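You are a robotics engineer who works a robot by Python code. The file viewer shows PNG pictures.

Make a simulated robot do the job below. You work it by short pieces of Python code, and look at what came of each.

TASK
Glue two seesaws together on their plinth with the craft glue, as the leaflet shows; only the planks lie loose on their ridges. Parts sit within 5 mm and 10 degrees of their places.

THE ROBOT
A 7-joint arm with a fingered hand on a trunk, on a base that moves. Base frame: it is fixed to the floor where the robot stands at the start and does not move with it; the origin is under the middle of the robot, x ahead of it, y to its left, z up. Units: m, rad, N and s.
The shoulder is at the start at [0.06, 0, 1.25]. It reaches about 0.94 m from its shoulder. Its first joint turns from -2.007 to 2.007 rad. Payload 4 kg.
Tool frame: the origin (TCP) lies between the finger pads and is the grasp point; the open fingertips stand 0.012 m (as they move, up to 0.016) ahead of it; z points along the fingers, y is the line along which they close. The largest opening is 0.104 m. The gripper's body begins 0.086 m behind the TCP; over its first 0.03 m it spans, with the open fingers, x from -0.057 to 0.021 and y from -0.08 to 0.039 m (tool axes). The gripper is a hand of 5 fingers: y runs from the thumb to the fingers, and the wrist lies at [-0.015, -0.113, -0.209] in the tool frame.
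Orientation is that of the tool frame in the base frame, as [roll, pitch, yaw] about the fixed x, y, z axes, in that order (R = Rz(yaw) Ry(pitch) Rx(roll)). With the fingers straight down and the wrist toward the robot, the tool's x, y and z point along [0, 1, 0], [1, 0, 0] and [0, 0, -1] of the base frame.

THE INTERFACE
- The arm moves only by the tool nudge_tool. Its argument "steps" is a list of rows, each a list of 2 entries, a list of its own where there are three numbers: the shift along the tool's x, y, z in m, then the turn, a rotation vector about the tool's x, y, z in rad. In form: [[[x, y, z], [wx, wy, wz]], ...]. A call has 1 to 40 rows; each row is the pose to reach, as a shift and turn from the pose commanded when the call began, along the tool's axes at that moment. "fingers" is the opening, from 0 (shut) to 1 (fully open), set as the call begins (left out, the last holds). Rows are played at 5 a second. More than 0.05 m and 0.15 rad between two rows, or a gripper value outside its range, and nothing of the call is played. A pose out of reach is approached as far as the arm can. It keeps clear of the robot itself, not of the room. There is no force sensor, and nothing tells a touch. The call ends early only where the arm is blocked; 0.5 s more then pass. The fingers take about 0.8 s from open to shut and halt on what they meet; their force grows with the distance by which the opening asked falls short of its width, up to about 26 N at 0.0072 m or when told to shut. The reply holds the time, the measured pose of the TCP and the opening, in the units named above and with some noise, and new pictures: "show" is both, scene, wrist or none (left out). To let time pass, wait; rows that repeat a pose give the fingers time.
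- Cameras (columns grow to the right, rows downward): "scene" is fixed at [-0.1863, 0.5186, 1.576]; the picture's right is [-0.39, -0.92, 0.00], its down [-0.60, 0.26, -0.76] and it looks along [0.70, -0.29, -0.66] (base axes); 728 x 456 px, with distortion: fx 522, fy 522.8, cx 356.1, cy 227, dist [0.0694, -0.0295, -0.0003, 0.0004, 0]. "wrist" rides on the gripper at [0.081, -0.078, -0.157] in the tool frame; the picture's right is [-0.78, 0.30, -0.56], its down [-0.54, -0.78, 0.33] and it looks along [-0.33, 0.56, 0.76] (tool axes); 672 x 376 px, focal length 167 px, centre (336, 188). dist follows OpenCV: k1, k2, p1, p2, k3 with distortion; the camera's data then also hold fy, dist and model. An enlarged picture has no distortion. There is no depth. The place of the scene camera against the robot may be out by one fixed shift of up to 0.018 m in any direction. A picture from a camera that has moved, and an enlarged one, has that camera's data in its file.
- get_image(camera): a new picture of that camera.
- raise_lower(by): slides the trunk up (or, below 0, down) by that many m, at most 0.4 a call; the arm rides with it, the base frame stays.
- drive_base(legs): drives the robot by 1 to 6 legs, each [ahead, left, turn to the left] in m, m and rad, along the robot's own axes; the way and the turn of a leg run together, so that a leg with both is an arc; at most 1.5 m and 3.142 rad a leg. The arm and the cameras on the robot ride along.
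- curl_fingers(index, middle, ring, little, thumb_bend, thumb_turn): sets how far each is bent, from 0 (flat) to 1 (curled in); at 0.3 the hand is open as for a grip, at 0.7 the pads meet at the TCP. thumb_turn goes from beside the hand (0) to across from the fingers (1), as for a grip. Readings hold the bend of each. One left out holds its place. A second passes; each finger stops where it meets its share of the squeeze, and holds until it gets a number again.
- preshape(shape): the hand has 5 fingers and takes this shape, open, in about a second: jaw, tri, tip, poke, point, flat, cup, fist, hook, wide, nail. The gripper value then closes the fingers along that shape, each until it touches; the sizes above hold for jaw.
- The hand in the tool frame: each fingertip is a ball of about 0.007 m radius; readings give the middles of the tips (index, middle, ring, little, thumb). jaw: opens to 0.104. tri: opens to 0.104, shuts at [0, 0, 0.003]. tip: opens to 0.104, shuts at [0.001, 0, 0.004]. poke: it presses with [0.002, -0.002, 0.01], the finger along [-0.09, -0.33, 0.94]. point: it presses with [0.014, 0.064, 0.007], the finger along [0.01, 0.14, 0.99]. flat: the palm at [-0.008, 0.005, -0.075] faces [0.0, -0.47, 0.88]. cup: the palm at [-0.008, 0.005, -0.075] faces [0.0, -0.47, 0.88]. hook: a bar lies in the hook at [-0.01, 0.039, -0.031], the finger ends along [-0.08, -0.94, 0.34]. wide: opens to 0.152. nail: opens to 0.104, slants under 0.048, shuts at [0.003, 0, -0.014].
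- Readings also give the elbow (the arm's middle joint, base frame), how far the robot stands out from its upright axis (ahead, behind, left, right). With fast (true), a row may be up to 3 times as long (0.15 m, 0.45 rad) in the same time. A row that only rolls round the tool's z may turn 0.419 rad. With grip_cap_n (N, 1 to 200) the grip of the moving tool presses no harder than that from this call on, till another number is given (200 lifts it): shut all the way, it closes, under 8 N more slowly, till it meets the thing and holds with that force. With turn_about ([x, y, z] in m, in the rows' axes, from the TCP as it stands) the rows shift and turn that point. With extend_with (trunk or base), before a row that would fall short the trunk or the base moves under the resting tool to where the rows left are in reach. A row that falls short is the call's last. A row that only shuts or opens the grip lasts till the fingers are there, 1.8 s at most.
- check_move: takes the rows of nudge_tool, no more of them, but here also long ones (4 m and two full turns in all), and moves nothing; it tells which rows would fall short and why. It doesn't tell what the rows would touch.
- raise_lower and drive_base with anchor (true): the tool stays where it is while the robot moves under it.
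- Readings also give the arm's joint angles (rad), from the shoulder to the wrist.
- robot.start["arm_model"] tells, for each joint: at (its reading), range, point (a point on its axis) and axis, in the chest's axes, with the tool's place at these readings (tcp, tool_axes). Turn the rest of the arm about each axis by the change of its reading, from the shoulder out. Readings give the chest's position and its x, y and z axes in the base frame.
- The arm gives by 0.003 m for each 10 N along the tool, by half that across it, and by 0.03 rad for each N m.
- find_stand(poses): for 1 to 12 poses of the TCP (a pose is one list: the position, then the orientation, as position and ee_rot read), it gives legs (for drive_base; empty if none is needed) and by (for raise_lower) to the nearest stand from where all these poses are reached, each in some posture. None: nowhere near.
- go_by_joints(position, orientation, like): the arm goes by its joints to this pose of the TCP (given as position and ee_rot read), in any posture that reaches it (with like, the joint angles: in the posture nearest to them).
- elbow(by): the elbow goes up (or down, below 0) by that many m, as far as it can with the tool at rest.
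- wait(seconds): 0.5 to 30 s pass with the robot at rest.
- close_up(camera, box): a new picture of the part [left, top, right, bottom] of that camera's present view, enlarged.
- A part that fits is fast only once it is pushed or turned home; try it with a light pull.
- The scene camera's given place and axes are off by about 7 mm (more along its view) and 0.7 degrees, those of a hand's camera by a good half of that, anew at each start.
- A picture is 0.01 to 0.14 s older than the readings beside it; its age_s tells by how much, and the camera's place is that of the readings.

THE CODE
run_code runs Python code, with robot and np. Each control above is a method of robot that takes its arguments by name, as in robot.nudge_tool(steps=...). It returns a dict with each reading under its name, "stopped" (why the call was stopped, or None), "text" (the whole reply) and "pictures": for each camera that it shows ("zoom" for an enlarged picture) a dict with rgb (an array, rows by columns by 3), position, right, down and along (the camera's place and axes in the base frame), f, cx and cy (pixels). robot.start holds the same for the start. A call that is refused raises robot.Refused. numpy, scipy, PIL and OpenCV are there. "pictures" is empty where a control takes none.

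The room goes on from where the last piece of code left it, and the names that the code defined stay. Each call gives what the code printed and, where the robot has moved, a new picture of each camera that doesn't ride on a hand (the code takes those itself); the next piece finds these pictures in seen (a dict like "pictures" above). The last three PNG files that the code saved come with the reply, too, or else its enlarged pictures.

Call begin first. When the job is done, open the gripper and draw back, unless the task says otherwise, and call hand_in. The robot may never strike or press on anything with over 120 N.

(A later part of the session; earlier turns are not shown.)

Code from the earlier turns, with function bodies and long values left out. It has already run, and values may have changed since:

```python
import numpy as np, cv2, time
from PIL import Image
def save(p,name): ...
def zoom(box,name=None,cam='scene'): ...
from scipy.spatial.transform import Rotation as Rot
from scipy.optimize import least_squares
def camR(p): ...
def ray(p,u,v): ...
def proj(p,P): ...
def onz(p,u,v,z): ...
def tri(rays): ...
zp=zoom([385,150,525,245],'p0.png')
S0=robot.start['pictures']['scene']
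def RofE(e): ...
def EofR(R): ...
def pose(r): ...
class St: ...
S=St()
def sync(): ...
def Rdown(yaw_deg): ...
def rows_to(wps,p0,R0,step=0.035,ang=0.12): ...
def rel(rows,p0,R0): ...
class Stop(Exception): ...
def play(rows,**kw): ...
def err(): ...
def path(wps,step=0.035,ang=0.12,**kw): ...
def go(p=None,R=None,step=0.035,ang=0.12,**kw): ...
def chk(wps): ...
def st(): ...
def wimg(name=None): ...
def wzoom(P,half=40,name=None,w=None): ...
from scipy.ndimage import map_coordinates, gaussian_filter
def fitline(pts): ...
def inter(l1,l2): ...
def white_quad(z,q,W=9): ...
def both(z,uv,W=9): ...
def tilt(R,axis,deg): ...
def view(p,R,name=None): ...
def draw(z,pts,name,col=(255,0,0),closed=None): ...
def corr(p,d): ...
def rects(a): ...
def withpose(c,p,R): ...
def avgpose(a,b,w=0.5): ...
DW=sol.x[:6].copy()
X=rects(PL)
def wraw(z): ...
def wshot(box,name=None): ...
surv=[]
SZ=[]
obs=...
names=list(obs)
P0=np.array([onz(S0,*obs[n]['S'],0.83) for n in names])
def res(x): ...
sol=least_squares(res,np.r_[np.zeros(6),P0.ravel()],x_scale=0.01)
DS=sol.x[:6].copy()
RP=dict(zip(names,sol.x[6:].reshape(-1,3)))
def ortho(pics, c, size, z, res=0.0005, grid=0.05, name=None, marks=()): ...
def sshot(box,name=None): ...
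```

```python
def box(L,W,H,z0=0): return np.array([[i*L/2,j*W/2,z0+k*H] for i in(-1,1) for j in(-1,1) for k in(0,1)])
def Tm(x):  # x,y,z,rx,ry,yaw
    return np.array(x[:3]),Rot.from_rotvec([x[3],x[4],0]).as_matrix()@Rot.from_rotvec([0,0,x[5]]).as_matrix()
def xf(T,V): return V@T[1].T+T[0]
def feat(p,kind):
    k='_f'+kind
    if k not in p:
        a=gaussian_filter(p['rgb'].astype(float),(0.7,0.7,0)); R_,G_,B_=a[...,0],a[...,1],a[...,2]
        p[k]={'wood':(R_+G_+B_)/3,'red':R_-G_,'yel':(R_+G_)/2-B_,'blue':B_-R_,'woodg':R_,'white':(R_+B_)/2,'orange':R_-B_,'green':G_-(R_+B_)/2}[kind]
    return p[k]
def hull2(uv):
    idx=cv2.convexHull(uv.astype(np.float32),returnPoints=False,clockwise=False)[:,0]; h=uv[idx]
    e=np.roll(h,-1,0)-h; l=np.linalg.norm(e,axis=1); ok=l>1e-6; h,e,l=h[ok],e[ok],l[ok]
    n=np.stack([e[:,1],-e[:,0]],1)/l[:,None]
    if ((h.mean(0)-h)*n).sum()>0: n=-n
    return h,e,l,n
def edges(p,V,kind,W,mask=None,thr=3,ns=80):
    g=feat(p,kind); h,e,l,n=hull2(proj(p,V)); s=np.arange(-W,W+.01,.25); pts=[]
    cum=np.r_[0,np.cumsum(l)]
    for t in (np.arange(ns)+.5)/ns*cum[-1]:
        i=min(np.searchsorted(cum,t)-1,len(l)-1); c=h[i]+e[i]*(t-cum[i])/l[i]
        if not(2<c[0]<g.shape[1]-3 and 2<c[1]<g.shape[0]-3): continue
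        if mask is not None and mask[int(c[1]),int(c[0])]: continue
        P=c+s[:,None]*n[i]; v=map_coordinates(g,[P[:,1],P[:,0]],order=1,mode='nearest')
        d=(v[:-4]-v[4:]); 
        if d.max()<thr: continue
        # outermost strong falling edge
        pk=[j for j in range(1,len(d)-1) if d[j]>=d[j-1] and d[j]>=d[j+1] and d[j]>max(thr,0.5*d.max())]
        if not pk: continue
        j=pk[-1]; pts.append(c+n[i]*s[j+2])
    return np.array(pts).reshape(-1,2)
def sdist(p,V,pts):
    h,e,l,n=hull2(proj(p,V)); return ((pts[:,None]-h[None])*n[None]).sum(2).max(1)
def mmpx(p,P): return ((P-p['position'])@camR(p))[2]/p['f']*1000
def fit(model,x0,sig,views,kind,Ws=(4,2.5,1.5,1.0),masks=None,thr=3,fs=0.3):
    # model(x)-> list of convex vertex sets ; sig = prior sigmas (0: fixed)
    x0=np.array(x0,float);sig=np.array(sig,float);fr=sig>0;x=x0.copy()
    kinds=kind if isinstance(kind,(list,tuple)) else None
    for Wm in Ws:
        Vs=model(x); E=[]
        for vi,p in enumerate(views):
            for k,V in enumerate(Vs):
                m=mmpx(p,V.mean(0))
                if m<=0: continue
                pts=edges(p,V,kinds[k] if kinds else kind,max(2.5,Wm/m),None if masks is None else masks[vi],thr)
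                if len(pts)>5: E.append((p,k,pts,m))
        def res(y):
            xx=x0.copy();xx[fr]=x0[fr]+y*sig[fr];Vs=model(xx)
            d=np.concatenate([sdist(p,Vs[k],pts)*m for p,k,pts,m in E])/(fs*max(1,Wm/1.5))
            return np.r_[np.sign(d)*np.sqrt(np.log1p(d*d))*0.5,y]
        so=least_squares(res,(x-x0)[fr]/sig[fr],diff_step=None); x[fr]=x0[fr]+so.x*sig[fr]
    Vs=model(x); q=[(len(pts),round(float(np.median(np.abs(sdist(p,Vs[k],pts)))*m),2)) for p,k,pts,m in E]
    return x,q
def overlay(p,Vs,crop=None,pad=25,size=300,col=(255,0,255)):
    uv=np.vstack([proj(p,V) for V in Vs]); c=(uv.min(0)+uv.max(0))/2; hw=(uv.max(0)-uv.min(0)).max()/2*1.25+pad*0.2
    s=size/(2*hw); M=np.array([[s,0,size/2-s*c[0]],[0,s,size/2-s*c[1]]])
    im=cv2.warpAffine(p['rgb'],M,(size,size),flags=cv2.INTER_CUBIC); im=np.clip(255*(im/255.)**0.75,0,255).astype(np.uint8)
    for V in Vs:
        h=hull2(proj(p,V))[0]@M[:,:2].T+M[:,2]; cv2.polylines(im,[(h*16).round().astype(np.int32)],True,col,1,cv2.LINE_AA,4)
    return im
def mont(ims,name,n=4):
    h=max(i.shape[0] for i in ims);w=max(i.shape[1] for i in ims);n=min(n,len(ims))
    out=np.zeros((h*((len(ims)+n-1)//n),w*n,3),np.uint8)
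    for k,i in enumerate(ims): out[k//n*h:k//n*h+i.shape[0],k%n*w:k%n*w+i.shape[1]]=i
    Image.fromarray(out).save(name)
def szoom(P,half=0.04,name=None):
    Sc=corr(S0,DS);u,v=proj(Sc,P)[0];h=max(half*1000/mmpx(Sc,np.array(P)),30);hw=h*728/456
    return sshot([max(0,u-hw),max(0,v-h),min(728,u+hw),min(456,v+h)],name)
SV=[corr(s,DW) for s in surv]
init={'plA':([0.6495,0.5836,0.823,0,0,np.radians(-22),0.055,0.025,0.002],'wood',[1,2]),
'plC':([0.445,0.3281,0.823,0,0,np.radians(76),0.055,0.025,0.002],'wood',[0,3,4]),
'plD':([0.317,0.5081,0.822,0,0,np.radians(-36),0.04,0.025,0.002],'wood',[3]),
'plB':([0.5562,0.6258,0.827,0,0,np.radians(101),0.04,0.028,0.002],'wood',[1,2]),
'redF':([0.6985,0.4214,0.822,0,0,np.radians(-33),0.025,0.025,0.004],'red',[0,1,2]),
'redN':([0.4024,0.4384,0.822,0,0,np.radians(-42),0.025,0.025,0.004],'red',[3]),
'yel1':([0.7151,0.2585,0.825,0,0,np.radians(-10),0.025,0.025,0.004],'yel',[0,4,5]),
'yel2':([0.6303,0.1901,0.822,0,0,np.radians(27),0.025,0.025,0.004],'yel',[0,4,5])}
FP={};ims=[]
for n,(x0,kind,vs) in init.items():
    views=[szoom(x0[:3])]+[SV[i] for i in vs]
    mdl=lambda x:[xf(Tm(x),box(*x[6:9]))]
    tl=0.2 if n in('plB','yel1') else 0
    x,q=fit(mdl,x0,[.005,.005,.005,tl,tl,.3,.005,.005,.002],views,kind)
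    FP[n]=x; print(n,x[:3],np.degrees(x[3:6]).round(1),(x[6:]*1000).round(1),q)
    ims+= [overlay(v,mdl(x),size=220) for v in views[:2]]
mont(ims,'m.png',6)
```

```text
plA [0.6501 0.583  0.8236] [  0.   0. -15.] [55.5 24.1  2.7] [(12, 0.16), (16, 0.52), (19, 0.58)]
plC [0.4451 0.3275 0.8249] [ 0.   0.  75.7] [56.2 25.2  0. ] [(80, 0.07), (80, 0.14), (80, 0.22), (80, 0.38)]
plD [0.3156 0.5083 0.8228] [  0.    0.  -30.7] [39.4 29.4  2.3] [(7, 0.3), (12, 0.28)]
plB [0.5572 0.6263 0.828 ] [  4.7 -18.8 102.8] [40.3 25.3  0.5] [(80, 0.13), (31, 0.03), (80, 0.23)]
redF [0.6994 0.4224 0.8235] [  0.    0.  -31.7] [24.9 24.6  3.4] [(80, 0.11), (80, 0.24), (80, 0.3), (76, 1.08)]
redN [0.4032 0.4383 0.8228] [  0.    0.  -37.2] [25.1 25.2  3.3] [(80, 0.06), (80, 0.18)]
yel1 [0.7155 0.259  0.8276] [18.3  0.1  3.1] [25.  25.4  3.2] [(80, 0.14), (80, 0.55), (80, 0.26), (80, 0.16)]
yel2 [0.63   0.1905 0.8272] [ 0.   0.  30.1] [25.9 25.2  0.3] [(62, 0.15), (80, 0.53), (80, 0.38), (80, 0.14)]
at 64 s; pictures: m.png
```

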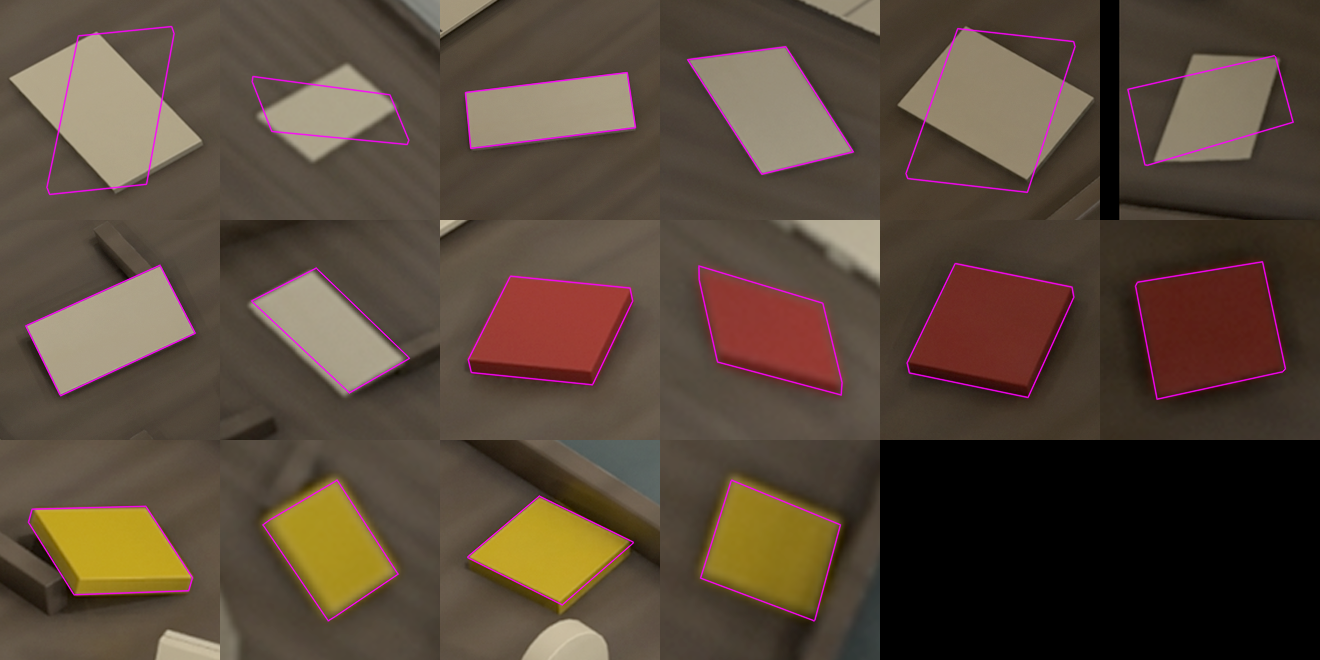

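```python
ZT=0.823
ims=[]
for n,yaw in(('plA',22),('plD',36)):
    x0,kind,vs=init[n]; x0[5]=np.radians(yaw); views=[szoom(x0[:3])]+[SV[i] for i in vs]
    mdl=lambda x:[xf(Tm(x),box(*x[6:9]))]
    x,q=fit(mdl,x0,[.005,.005,.005,0,0,.3,.005,.005,.002],views,kind); FP[n]=x; print(n,x[:3],np.degrees(x[3:6]).round(1),(x[6:]*1000).round(1),q)
    ims+= [overlay(v,mdl(x),size=260) for v in views[:1]]
def ridgeV(B=0.025,Wd=0.025,H=0.022,top=0.002):  # x across the ridge (base width B), y along the ridge
    return np.array([[i*B/2,j*Wd/2,k] for i in(-1,1) for j in(-1,1) for k in(0,0.0016)]+[[i*top/2,j*Wd/2,H] for i in(-1,1) for j in(-1,1)])
def backV(Wd=0.025,T=0.005,H=0.028): # x thickness, y width
    a=np.linspace(0,np.pi,13); pr=[(-Wd/2,0),(Wd/2,0)]+[(Wd/2*np.cos(t),H-Wd/2+Wd/2*np.sin(t)) for t in a]
    return np.array([[i*T/2,y,z] for i in(-1,1) for y,z in pr])
def plankV(L=0.2,Wd=0.025,T=0.002):
    a=np.linspace(-np.pi/2,np.pi/2,11); pr=[(s*(L/2-Wd/2+Wd/2*np.cos(t)),Wd/2*np.sin(t)) for s in(-1,1) for t in a]
    return np.array([[x,y,k*T] for x,y in pr for k in(0,1)])
def cylV(prof,n=20): return np.array([[r*np.cos(t),r*np.sin(t),z] for r,z in prof for t in np.arange(n)*2*np.pi/n])
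for n,x0,vs in(('rid1',[0.709,0.314,ZT,0,0,np.radians(38),0.025,0.025,0.02,0.002],[0,5]),('rid2',[0.659,0.254,ZT,0,0,np.radians(-45),0.025,0.025,0.02,0.002],[0,5])):
    views=[szoom(x0[:3])]+[SV[i] for i in vs]; mdl=lambda x:[xf(Tm(x),ridgeV(*x[6:]))]
    x,q=fit(mdl,x0,[.005,.005,.001,0,0,.3,.005,.005,.005,0.001],views,'wood'); FP[n]=x; print(n,x[:3],np.degrees(x[3:6]).round(1),(x[6:]*1000).round(1),q)
    ims+= [overlay(v,mdl(x),size=260) for v in views]
for n,x0,vs in(('plkN',[0.484,0.41,0.829,0,0,np.radians(110),0.2,0.025,0.002],[3]),('plkF',[0.744,0.452,0.826,0,0,np.radians(115.5),0.2,0.025,0.002],[1])):
    views=[szoom(x0[:3],0.07)]+[SV[i] for i in vs]; mdl=lambda x:[xf(Tm(x),plankV(*x[6:]))]
    x,q=fit(mdl,x0,[.005,.005,.005,0.05,0.05,.1,.005,.005,.001],views,'wood'); FP[n]=x; print(n,x[:3],np.degrees(x[3:6]).round(1),(x[6:]*1000).round(1),q)
    ims+= [overlay(v,mdl(x),size=260) for v in views]
mont(ims,'m.png',4)
z=szoom([0.478,0.405,0.828],0.015,'a.png')
z=szoom([0.6,0.22,0.835],0.015,'b.png')
```

```text
plA [0.6504 0.5843 0.8245] [ 0.   0.  20.7] [57.5 25.4  0. ] [(80, 0.12), (80, 0.29), (80, 0.58)]
plD [0.3167 0.5069 0.8246] [ 0.   0.  36.7] [40.3 25.1  0. ] [(80, 0.05), (80, 0.13)]
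rid1 [0.7123 0.3139 0.823 ] [ 0.   0.  38.9] [24.8 25.3 21.3  1.4] [(64, 0.05), (80, 0.19), (80, 0.19)]
rid2 [0.6602 0.2531 0.825 ] [  0.    0.  -46.4] [25.3 25.6 19.   2.1] [(75, 0.09), (80, 0.26), (80, 0.19)]
plkN [0.4787 0.4107 0.8295] [ -0.2   1.8 111.4] [203.5  26.1   1.4] [(77, 0.07), (80, 0.19)]
plkF [0.7408 0.4521 0.8259] [ -0.1  -0.4 115.9] [200.4  24.8   2. ] [(79, 0.15), (80, 0.3)]
at 64 s; pictures: m.png, a.png, b.png
```

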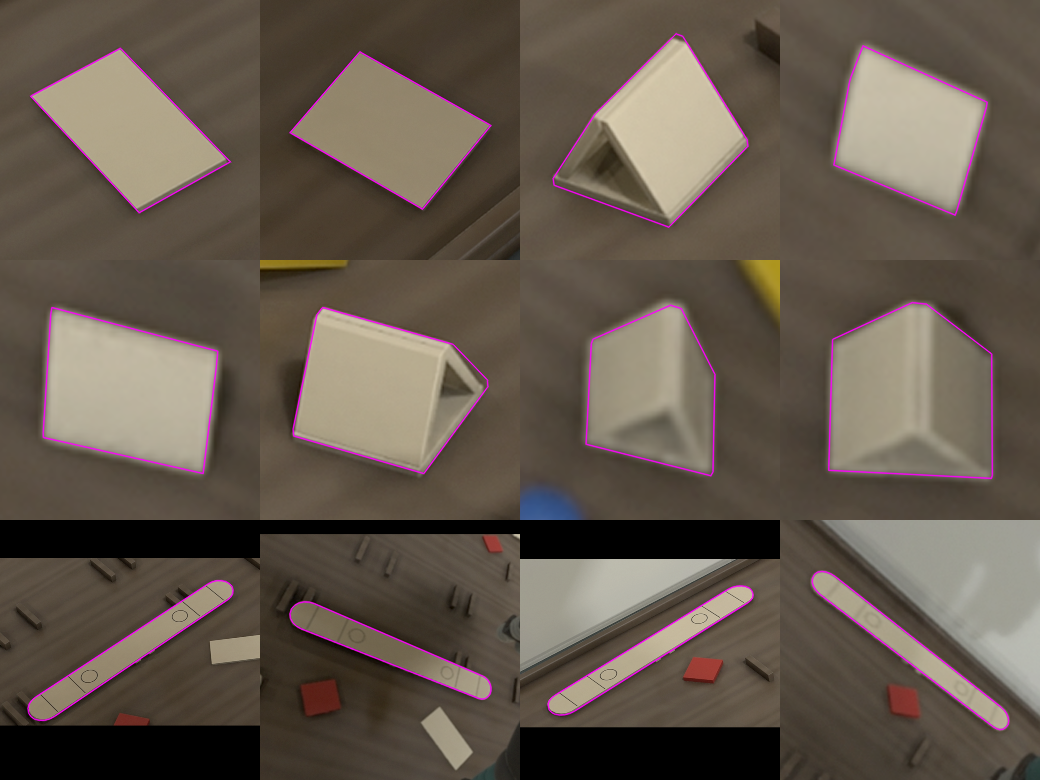

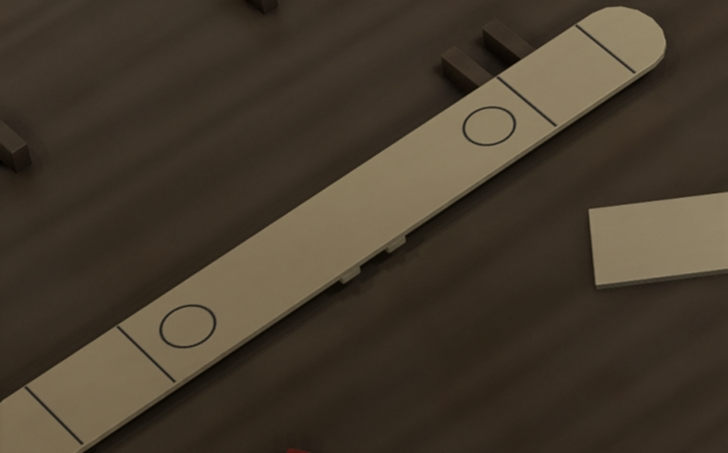

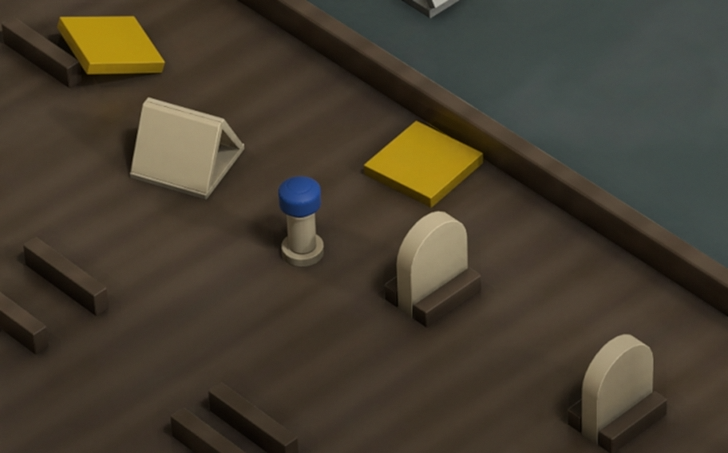

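```python
def hold(n=1,**kw):
    r=robot.nudge_tool(steps=[[[0,0,0],[0,0,0]]]*n,**kw); S.r=r; return r
def grip(w,n=3,**kw): return hold(n,fingers=float(np.clip(w/0.104,0,1)),**kw)
go([0.45,-0.12,1.0],Rdown(0))
ims=[]
for shp in ('nail','tri','tip'):
    r=robot.preshape(shape=shp)
    for w in (0.06,0.045,0.035,0.025,0.012,0.0):
        r=grip(w); print(shp,w,r['gripper_width'],(np.array(r['fingertips'])*1000).round(1).tolist(),r['bend'])
        if w==0.025:
            ims.append(zoom([290,140,440,260],None,'wrist')['rgb']); ims.append(szoom(np.array(r['position'])+[0,0,0.03],0.07)['rgb'])
mont(ims,'m.png',2)
```

```text
nail 0.06 0.0596 [[-1.0, 37.3, -5.1], [-9.4, -4.4, -46.9], [-24.3, -7.1, -55.4], [-36.5, -8.1, -62.4], [-0.8, -38.0, -6.4]] [0.51, 0.93, 0.95, 0.96, 0.38, 1.0]
nail 0.045 0.0443 [[1.1, 29.6, -13.9], [-9.4, -4.4, -46.9], [-24.3, -7.1, -55.4], [-36.4, -7.1, -61.9], [1.1, -30.0, -15.2]] [0.62, 0.93, 0.95, 0.96, 0.4, 1.0]
nail 0.035 0.0347 [[2.3, 25.1, -13.3], [-9.4, -4.4, -46.9], [-24.3, -7.1, -55.4], [-37.0, -7.9, -62.4], [1.7, -24.7, -14.3]] [0.68, 0.93, 0.95, 0.96, 0.49, 1.0]
nail 0.025 0.0256 [[1.9, 19.6, -14.1], [-8.9, -4.6, -48.7], [-24.3, -7.1, -55.4], [-37.0, -7.9, -62.4], [1.8, -20.9, -15.2]] [0.71, 0.93, 0.95, 0.96, 0.5, 1.0]
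nail 0.012 0.0114 [[3.1, 13.8, -14.2], [-8.9, -4.6, -48.7], [-24.3, -7.1, -55.4], [-37.0, -7.9, -62.4], [3.2, -14.2, -14.9]] [0.74, 0.93, 0.95, 0.96, 0.5, 1.0]
nail 0.0 0.0 [[3.8, 2.5, -14.1], [-8.1, -4.2, -54.6], [-25.0, -7.1, -62.2], [-36.5, -6.9, -68.1], [2.2, -7.4, -16.5]] [0.77, 0.98, 1.0, 1.0, 0.5, 1.0]
tri 0.06 0.0612 [[9.5, 36.1, 4.0], [-9.0, 37.0, 4.1], [-24.8, -6.7, -54.9], [-37.5, -8.1, -62.0], [0.0, -38.6, 2.8]] [0.47, 0.47, 0.95, 0.96, 0.46, 1.0]
tri 0.045 0.0438 [[8.0, 29.9, 3.1], [-9.0, 28.8, 4.3], [-25.4, -7.3, -55.8], [-35.8, -7.6, -61.9], [-0.7, -30.0, 2.7]] [0.53, 0.53, 0.95, 0.96, 0.54, 1.0]
tri 0.035 0.034 [[9.4, 24.0, 5.0], [-9.7, 24.9, 4.0], [-25.2, -7.2, -55.0], [-35.8, -7.6, -61.9], [0.2, -24.8, 2.9]] [0.56, 0.57, 0.95, 0.96, 0.57, 1.0]
tri 0.025 0.0261 [[8.5, 19.4, 4.5], [-9.2, 20.7, 4.3], [-25.2, -7.2, -55.0], [-35.8, -7.6, -61.9], [0.1, -19.9, 2.7]] [0.6, 0.6, 0.95, 0.96, 0.6, 1.0]
tri 0.012 0.0108 [[8.0, 12.5, 3.9], [-9.4, 12.7, 3.8], [-25.2, -7.2, -55.0], [-36.9, -8.5, -62.1], [-0.6, -13.8, 2.6]] [0.65, 0.66, 0.95, 0.96, 0.66, 1.0]
tri 0.0 0.0 [[8.6, 1.9, 4.5], [-9.4, 1.6, 2.4], [-24.5, -7.2, -61.6], [-36.4, -8.4, -67.2], [-1.0, 0.7, 1.1]] [0.71, 0.72, 0.99, 1.0, 0.74, 1.0]
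tip 0.06 0.058 [[0.3, 35.5, 3.7], [-9.5, -4.0, -47.3], [-25.2, -7.6, -55.9], [-36.3, -8.4, -62.1], [0.4, -37.3, 3.5]] [0.47, 0.93, 0.95, 0.96, 0.48, 1.0]
tip 0.045 0.0453 [[-0.3, 28.8, 4.1], [-9.5, -4.0, -47.3], [-24.5, -6.6, -55.7], [-36.3, -8.4, -62.1], [-0.3, -31.2, 3.3]] [0.52, 0.93, 0.95, 0.96, 0.54, 1.0]
tip 0.035 0.0324 [[0.2, 23.9, 3.9], [-9.5, -4.0, -47.3], [-24.5, -6.6, -55.7], [-36.3, -7.8, -60.4], [-0.5, -25.2, 3.5]] [0.56, 0.93, 0.95, 0.96, 0.57, 1.0]
tip 0.025 0.0229 [[-0.3, 18.4, 3.7], [-9.5, -4.0, -47.3], [-24.5, -6.6, -55.7], [-36.3, -7.6, -61.8], [0.1, -19.3, 2.8]] [0.6, 0.93, 0.95, 0.96, 0.61, 1.0]
tip 0.012 0.0113 [[0.5, 13.1, 4.4], [-9.5, -4.0, -47.3], [-24.5, -6.6, -55.7], [-36.3, -7.6, -61.8], [0.2, -13.6, 2.2]] [0.64, 0.93, 0.95, 0.96, 0.66, 1.0]
tip 0.0 0.0001 [[2.3, 2.3, 4.3], [-9.1, -3.5, -53.8], [-25.6, -7.1, -60.7], [-36.1, -6.7, -67.1], [-4.3, -3.3, 2.6]] [0.7, 0.98, 0.99, 1.0, 0.7, 1.0]
at 94 s; pictures: scene, m.png
```

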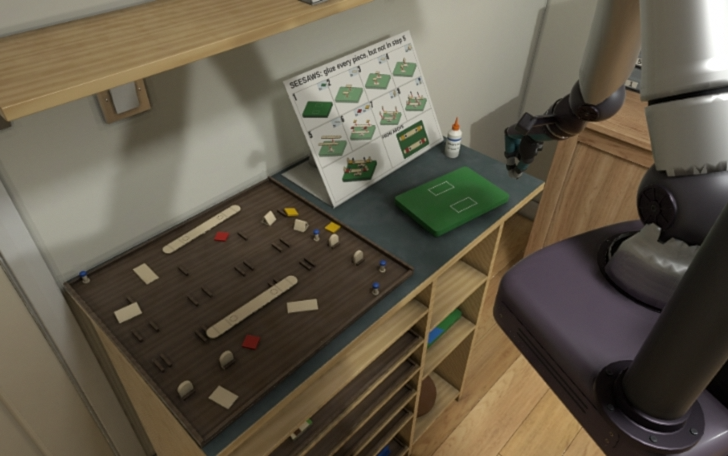

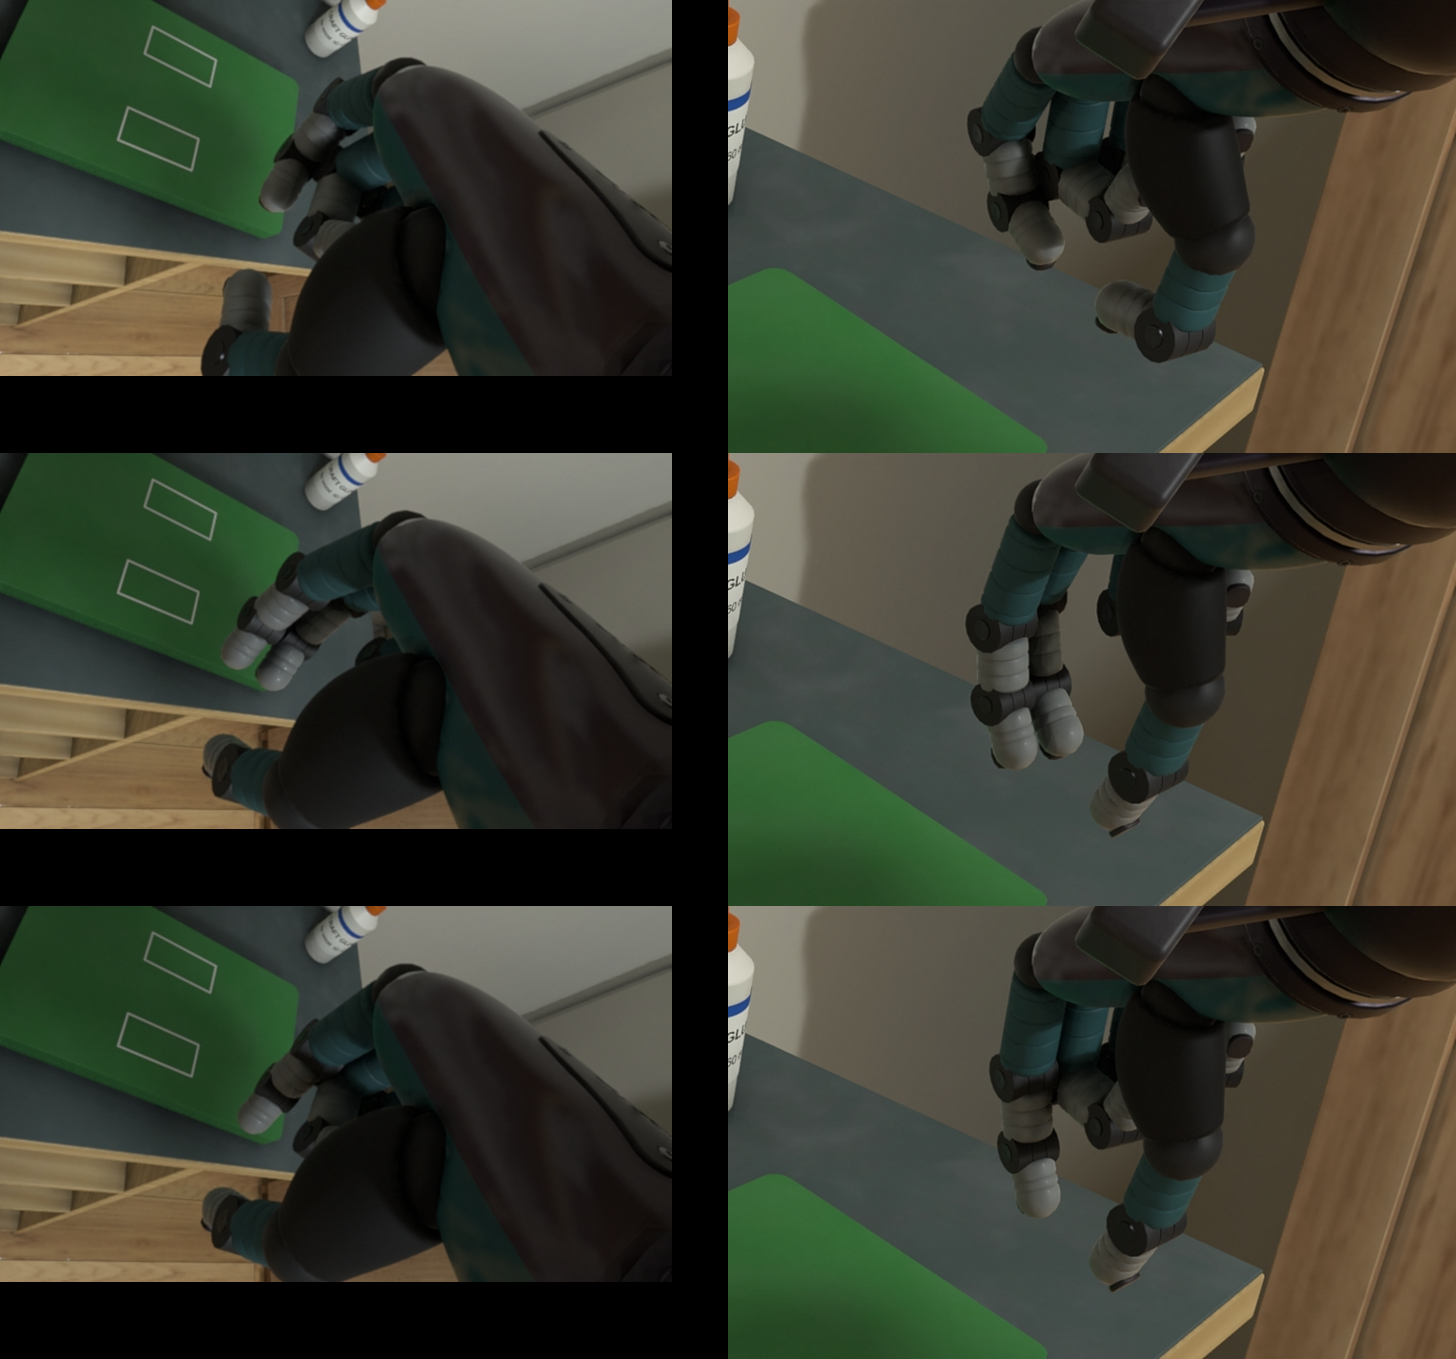

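```python
Sc=corr(S0,DS)
p=np.array([0.40,0.22,1.02]); d=Sc['position']-p; d/=np.linalg.norm(d)
zt=np.array([0,0,-1.]); zt-=d*(d@zt); zt/=np.linalg.norm(zt); Rp=np.stack([d,np.cross(zt,d),zt],1)
print(chk([([0.45,0.1,1.03],Rdown(10)),(p,Rp)]))
```

```text
every row is in reach
fingertips at the last pose, as now bent (base frame): [[0.399, 0.224, 1.017], [0.438, 0.198, 1.054], [0.451, 0.187, 1.048], [0.462, 0.181, 1.046], [0.402, 0.216, 1.015]]
at 94 s; pictures: scene
```

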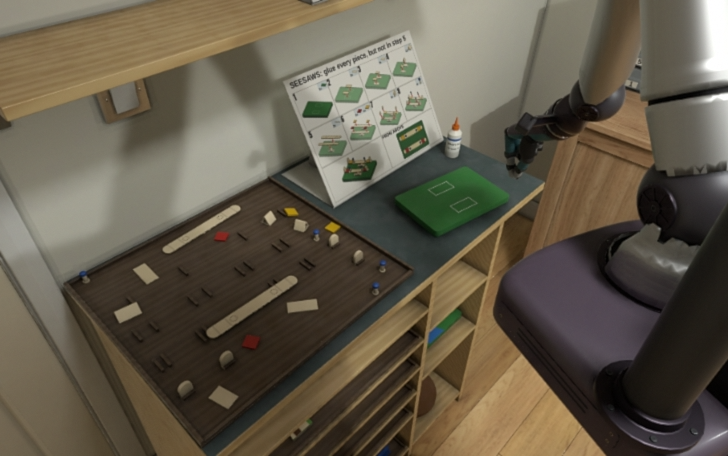

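```python
path([([0.45,0.1,1.03],Rdown(10)),(p,Rp)]); sync(); st()
def planeview(pic,o,a,b,ra,rb,res=0.0002,grid=0.01,marks=()):
    # image columns along a, rows along b
    A=np.arange(ra[0],ra[1],res);B=np.arange(rb[0],rb[1],res)
    G=o+A[None,:,None]*a+B[:,None,None]*b
    uv=proj(pic,G.reshape(-1,3)).reshape(len(B),len(A),2).astype(np.float32)
    im=cv2.remap(pic['rgb'],uv[...,0],uv[...,1],cv2.INTER_CUBIC); im=np.clip(255*(im/255.)**0.6,0,255).astype(np.uint8)
    if grid:
        for ga in np.arange(np.ceil(ra[0]/grid),ra[1]/grid)*grid:
            for gb in np.arange(np.ceil(rb[0]/grid),rb[1]/grid)*grid:
                cv2.drawMarker(im,(int(round((ga-ra[0])/res)),int(round((gb-rb[0])/res))),(255,0,0) if abs(ga)+abs(gb)<1e-6 else (0,255,255),cv2.MARKER_CROSS,5)
    for m in marks: cv2.circle(im,(int(round((m[0]-ra[0])/res)),int(round((m[1]-rb[0])/res))),max(1,int(m[2]/res)),(255,0,255),1,cv2.LINE_AA)
    return im
ims=[]
for shp,ws in (('nail',(0.035,0.025,0.01)),('tri',(0.04,0.025,0.005)),('tip',(0.035,0.02,0.01))):
    robot.preshape(shape=shp)
    for w in ws:
        r=grip(w); pm,Rm=pose(r); ft=np.array(r['fingertips'])
        z=szoom(pm-0.02*Rm[:,2],0.05)
        ims.append(planeview(z,pm,-Rm[:,1],Rm[:,2],(-0.05,0.06),(-0.06,0.02),0.00025,marks=[(-f[1],f[2],0.007) for f in ft[[0,4]]]))
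mont(ims,'m.png',3)
```

```text
t 98.3 p [0.4006, 0.2202, 1.018] w 0.0001 err mm [0. 0. 0.] deg [0. 0. 0.] 
  q [0.168, 0.904, 0.365, 1.805, -2.278, -0.871, 1.665] elbow [0.3344, -0.0471, 1.4681] trunk [-0.83, 0.16] base [-0.0005, 0.001, 0.002]
at 116 s; pictures: scene, m.png
```

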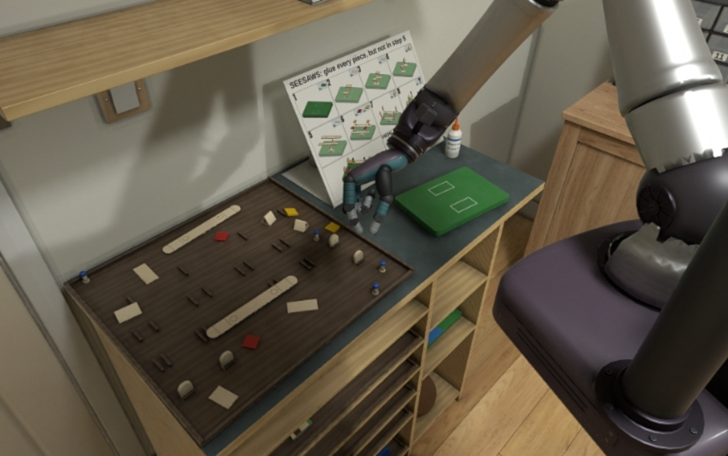

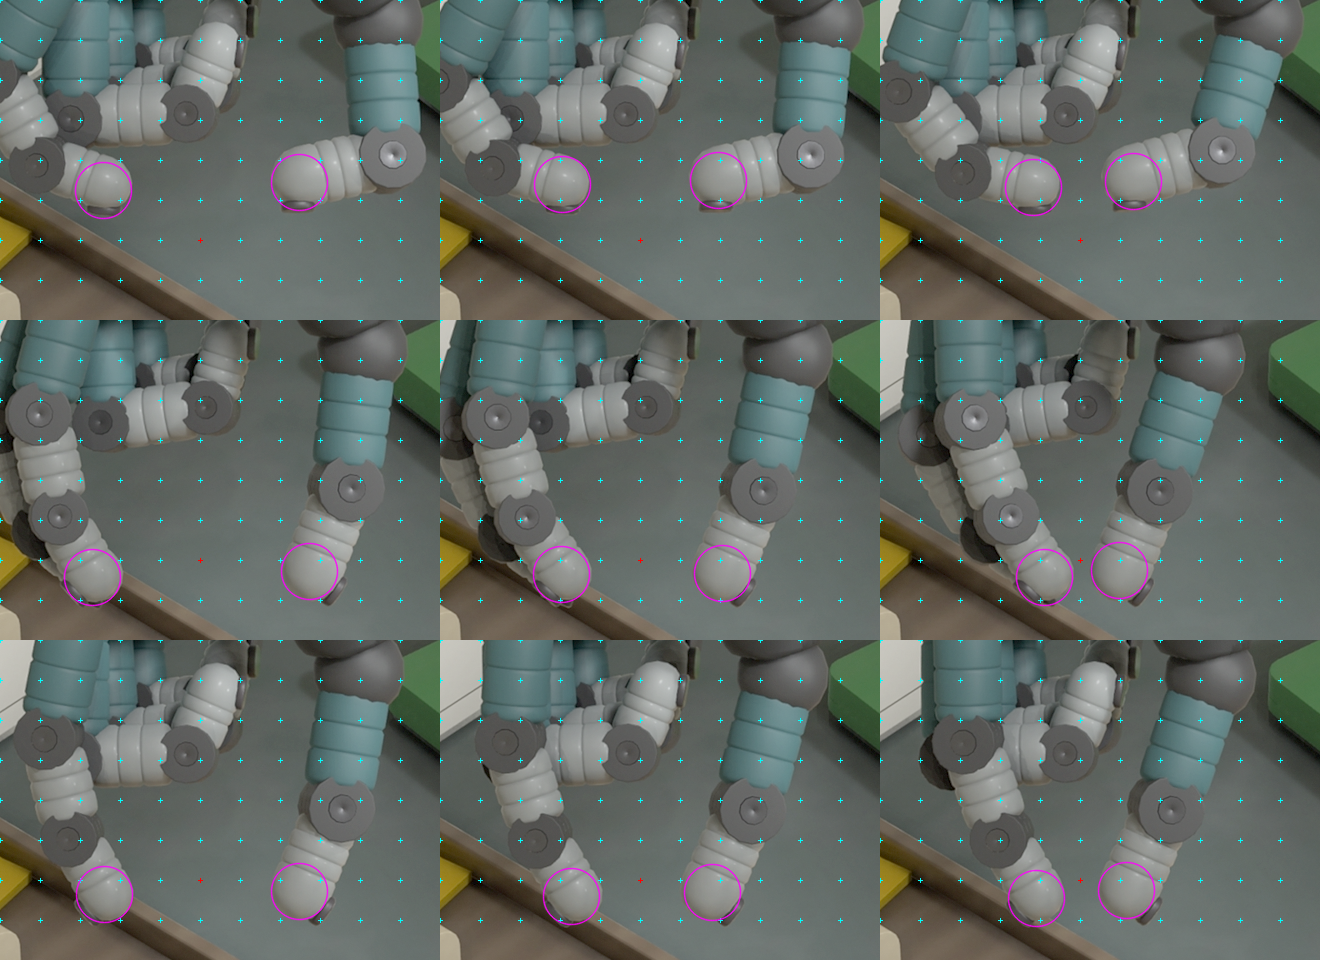

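```python
def blend(k=0.4):
    pm,Rm=pose(S.r); S.p=S.p+k*(pm-S.p); S.R=Rot.from_rotvec(k*Rot.from_matrix(Rm@S.R.T).as_rotvec()).as_matrix()@S.R
def mv(p=None,R=None,k=0.4,**kw):
    r=go(p,R,**kw); blend(k); return r
def mvp(wps,k=0.4,**kw):
    r=path(wps,**kw); blend(k); return r
def wcam(z=None):
    z=z if z is not None else dict(f=167.2,cx=336.,cy=188.)
    return corr(withpose(z,S.p,S.R),DW)
def wlook(P,half=0.035,name=None):
    c=wcam(); u,v=proj(c,P)[0]; h=max(half*1000/mmpx(c,np.array(P)),28); hw=h*672/376
    z=wcam(zoom([max(0,u-hw),max(0,v-h),min(672,u+hw),min(376,v+h)],name,'wrist')); z['tcp']=(S.p.copy(),S.R.copy()); return z
def tips():
    return xf((S.p,S.R),np.array(S.r['fingertips']))
def gam(im,g=0.7): return np.clip(255*(im/255.)**g,0,255).astype(np.uint8)
robot.preshape(shape='nail'); grip(0.035)
x=FP['plC']; yaw=np.degrees(x[5])-90
Rg=Rdown(yaw); NZ=-0.007
tgt=np.array([x[0],x[1],ZT])-Rg@np.array([0.002,0,NZ])
print(chk([(tgt+[0,0,0.1],Rg),(tgt,Rg)])[:200])
mv(tgt+[0,0,0.12],Rg); mv(tgt+[0,0,0.02],Rg); st()
zw=wlook(x[:3]); zs=szoom(x[:3])
mdl=lambda x:[xf(Tm(x),box(0.0565,0.025,0.0016))]
xx,q=fit(mdl,[x[0],x[1],ZT,0,0,x[5]],[.004,.004,.003,0,0,.1],[zw],'wood'); print(xx,q)
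mont([gam(zw['rgb']),gam(zs['rgb']),overlay(zw,mdl(xx))],'m.png',2)
```

```text
every row is in reach
fingertips at the last pose, as now bent (base frame): [[0.471, 0.32, 0.831], [0.44, 0.317, 0.864], [0.433, 0.302, 0.872], [0.429, 0.291, 0.879], [0.422, 0.332, 0.832]]
t 124.0 p [0.4455, 0.3261, 0.8374] w 0.035 err mm [0.6 0.3 0.8] deg [-0.13 -0.09  0.12] 
  q [-0.229, 1.499, 0.873, 1.648, -2.124, 1.281, 2.374] elbow [0.3987, 0.0818, 1.274] trunk [-0.83, 0.16] base [-0.0005, 0.001, 0.002]
[0.4451 0.3264 0.8224 0.     0.     1.316 ] [(70, 0.09)]
at 124 s; pictures: scene, m.png
```

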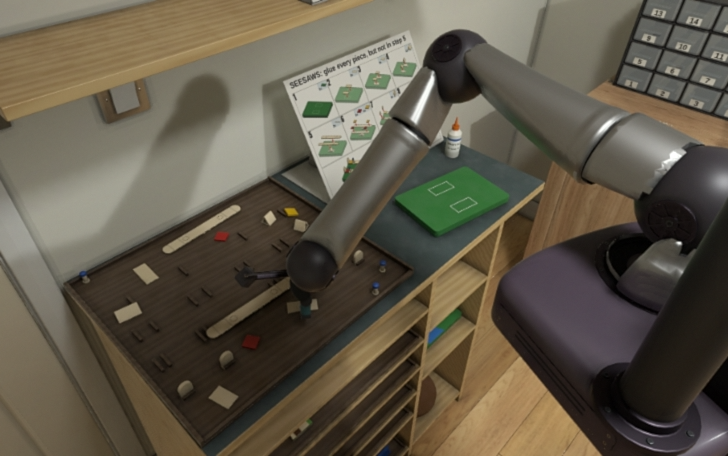

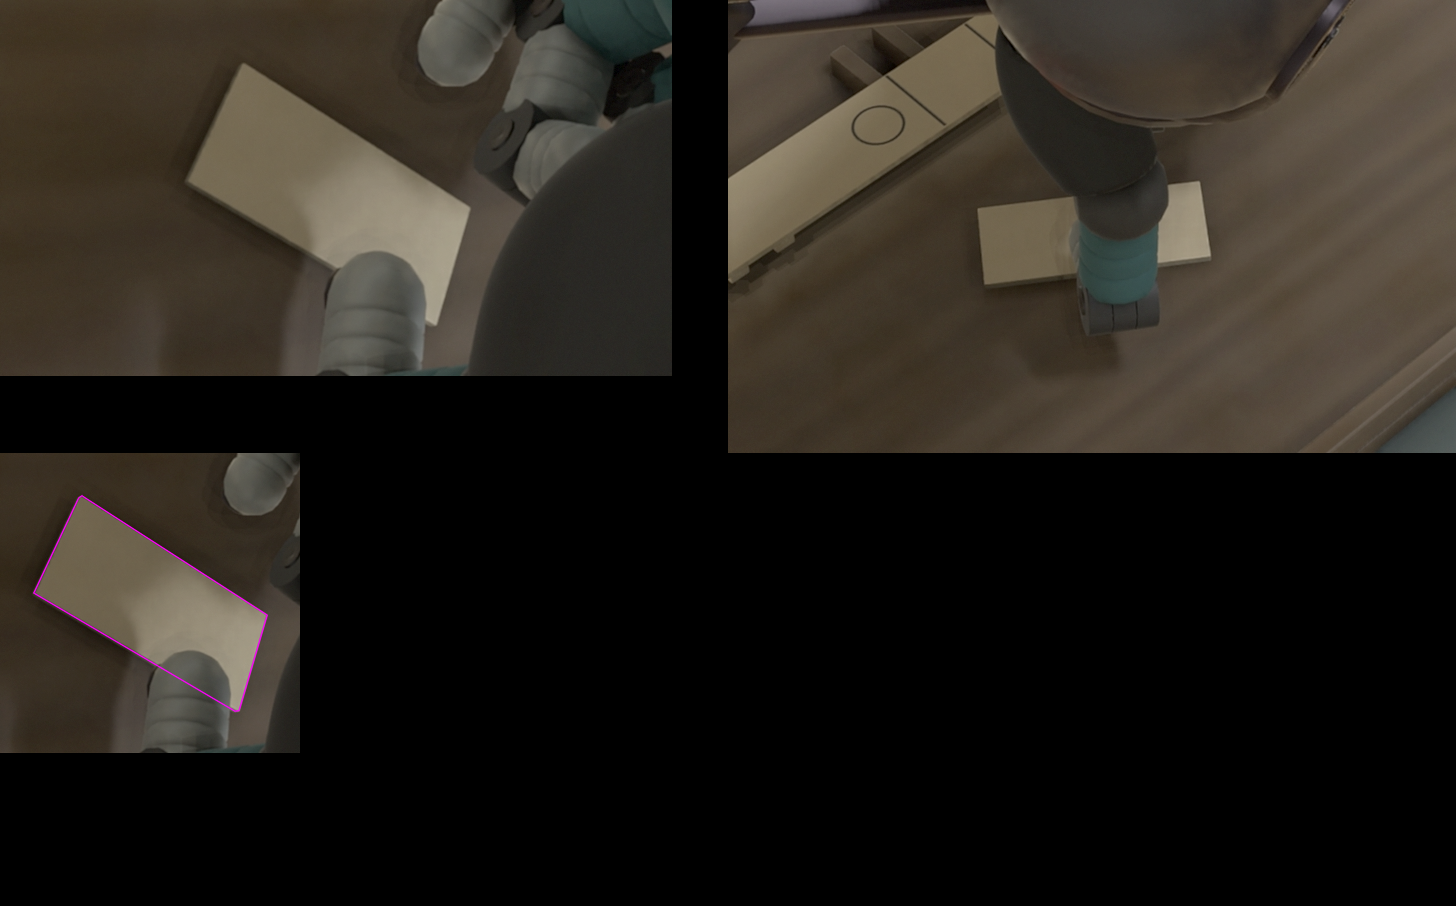

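```python
tgt=np.array([xx[0],xx[1],ZT])-Rg@np.array([0.002,0,NZ])
def rd(tag=''):
    r=S.r; e=err(); ft=np.array(r['fingertips'])*1000
    print(tag,'t',r['clock'],'cmdz %.4f'%S.p[2],'err',e[0].round(1),e[1].round(1),'w',r['gripper_width'],'idx',ft[0].round(1),'th',ft[4].round(1))
for dz in (0.004,0.002,0.001,0,-0.001,-0.002):
    go(tgt+[0,0,dz],Rg,step=0.008); rd(dz)
zw=wlook(x[:3],0.03,'a.png')
```

```text
0.004 t 125.1 cmdz 0.8200 err [ 0.4 -0.4 -0.3] [-0.2 -0.2  0.2] w 0.035 idx [  2.4  24.7 -14.4] th [  2.2 -25.6 -15. ]
0.002 t 125.7 cmdz 0.8180 err [ 0.5 -1.1  0.9] [-0.2 -0.2  0.2] w 0.0356 idx [  2.   23.7 -15.5] th [  2.2 -25.6 -15. ]
0.001 t 126.6 cmdz 0.8170 err [ 0.7 -1.   2.2] [-0.1 -0.2  0.1] w 0.0352 idx [  2.6  24.9 -15.1] th [  1.4 -26.3 -14.7]
0 t 126.9 cmdz 0.8160 err [ 0.8 -1.   3.2] [ 0.1 -0.1  0.2] w 0.0351 idx [  2.6  24.9 -15.1] th [  1.4 -26.3 -14.7]
-0.001 t 127.6 cmdz 0.8150 err [ 0.9 -1.   3.9] [ 0.1 -0.2 -0. ] w 0.0353 idx [  2.6  24.9 -15.1] th [  1.4 -26.3 -14.7]
-0.002 t 128.4 cmdz 0.8140 err [ 0.3 -0.6  5.3] [ 0.2 -0.2 -0. ] w 0.0348 idx [  2.6  24.9 -15.1] th [  1.4 -24.5 -15.2]
at 128 s; pictures: scene, a.png
```

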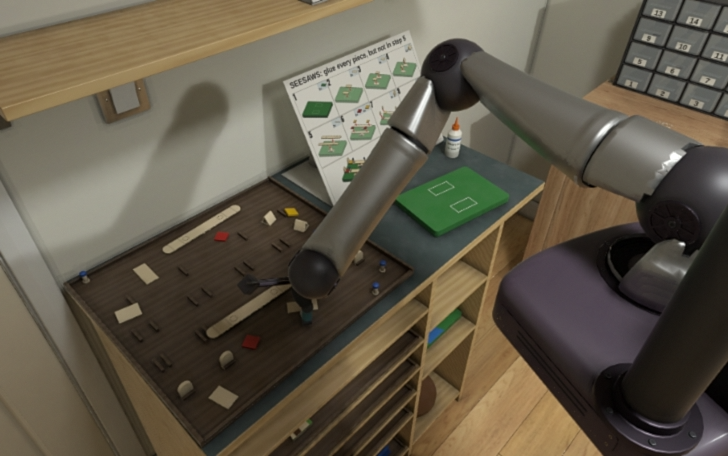

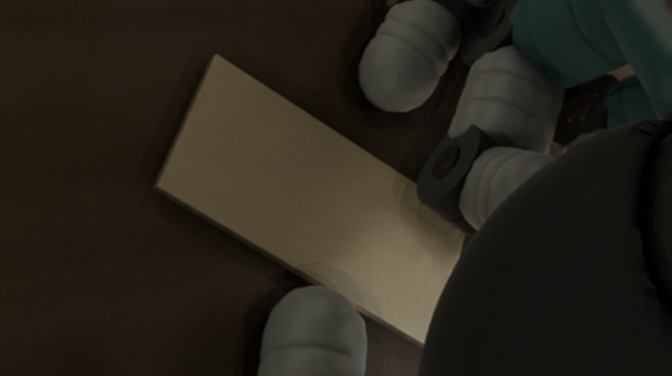

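```python
go(tgt+[0,0,0.002],Rg); rd()
def wlookm(P,half=0.035,name=None):
    sp,sR=S.p,S.R; S.p,S.R=pose(S.r)
    try: return wlook(P,half,name)
    finally: S.p,S.R=sp,sR
zw=wlookm(x[:3],0.03); zs=szoom(x[:3])
x2,q=fit(mdl,xx,[.004,.004,.003,0,0,.1],[zw],'wood'); print(x2,q,'tool',zw['tcp'][1].T@(x2[:3]-zw['tcp'][0]))
mont([gam(zw['rgb'],0.5),gam(zs['rgb'],0.5)],'m.png',2)
```

```text
t 129.2 cmdz 0.8180 err [ 1.4 -0.2  1.5] [ 0.  -0.2  0. ] w 0.0341 idx [  2.2  25.1 -12.8] th [  2.  -25.  -14.7]
[0.447  0.3251 0.8203 0.     0.     1.3199] [(69, 0.06)] tool [ 0.001   0.0008 -0.0008]
at 129 s; pictures: scene, m.png
```

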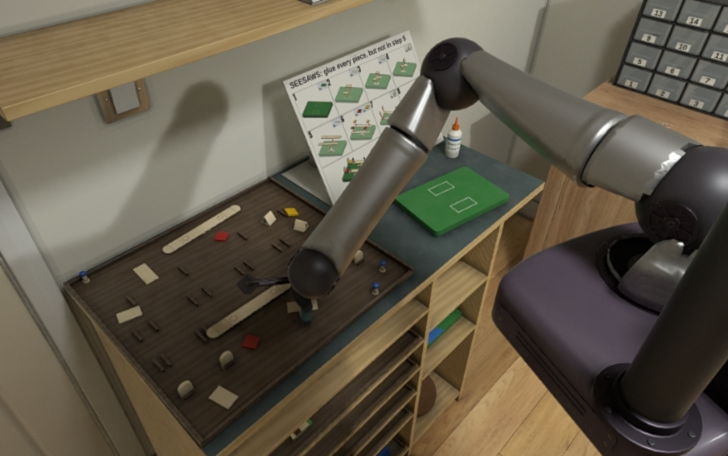

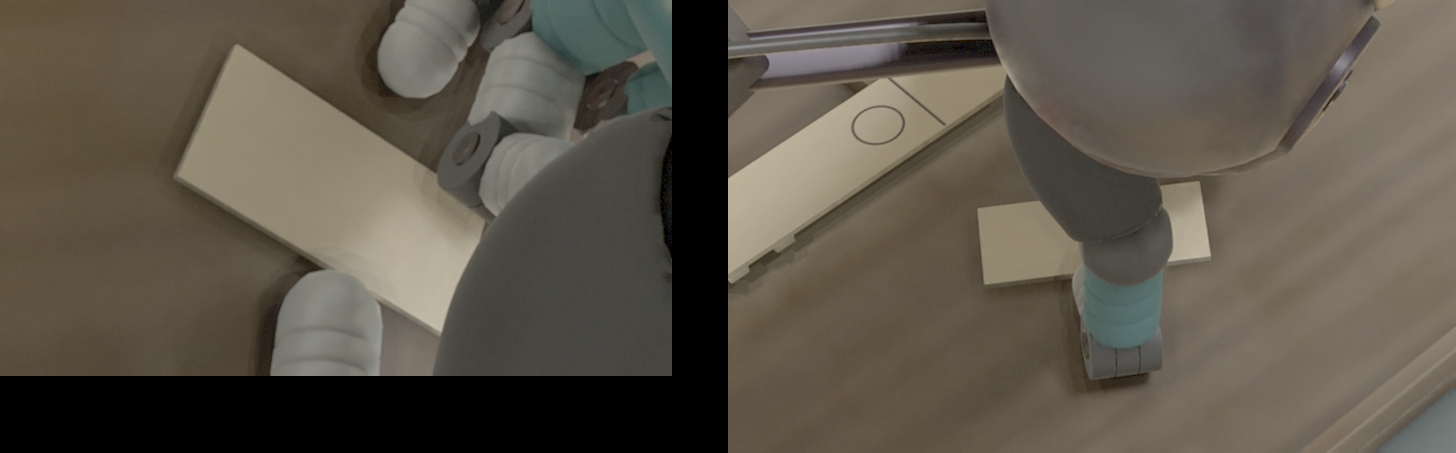

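```python
r=hold(2,fingers=0.0,grip_cap_n=5); rd('shut'); r=hold(4); rd('shut')
z1=wlookm(x[:3],0.03)
go(S.p+[0,0,0.03],step=0.008); rd('up')
z2=wlookm(S.p+[0,0,0.007],0.03); zs=szoom(S.p)
mont([gam(z1['rgb'],0.5),gam(z2['rgb'],0.5),gam(zs['rgb'],0.5)],'m.png',2)
```

```text
shut t 130.7 cmdz 0.8180 err [ 1.5 -0.1  1. ] [ 0.2 -0.   0.1] w 0.019 idx [  3.7  14.6 -13.3] th [  2.5 -22.3 -14. ]
shut t 131.6 cmdz 0.8180 err [0.7 0.4 0.5] [0.1 0.1 0.1] w 0.0194 idx [  3.1  15.  -14.6] th [  2.1 -20.7 -13.3]
up t 132.9 cmdz 0.8480 err [ 0.2 -0.9  0.8] [0.1 0.1 0.1] w 0.0197 idx [  3.1  15.  -14.6] th [  1.8 -21.3 -15.3]
at 133 s; pictures: scene, m.png
```

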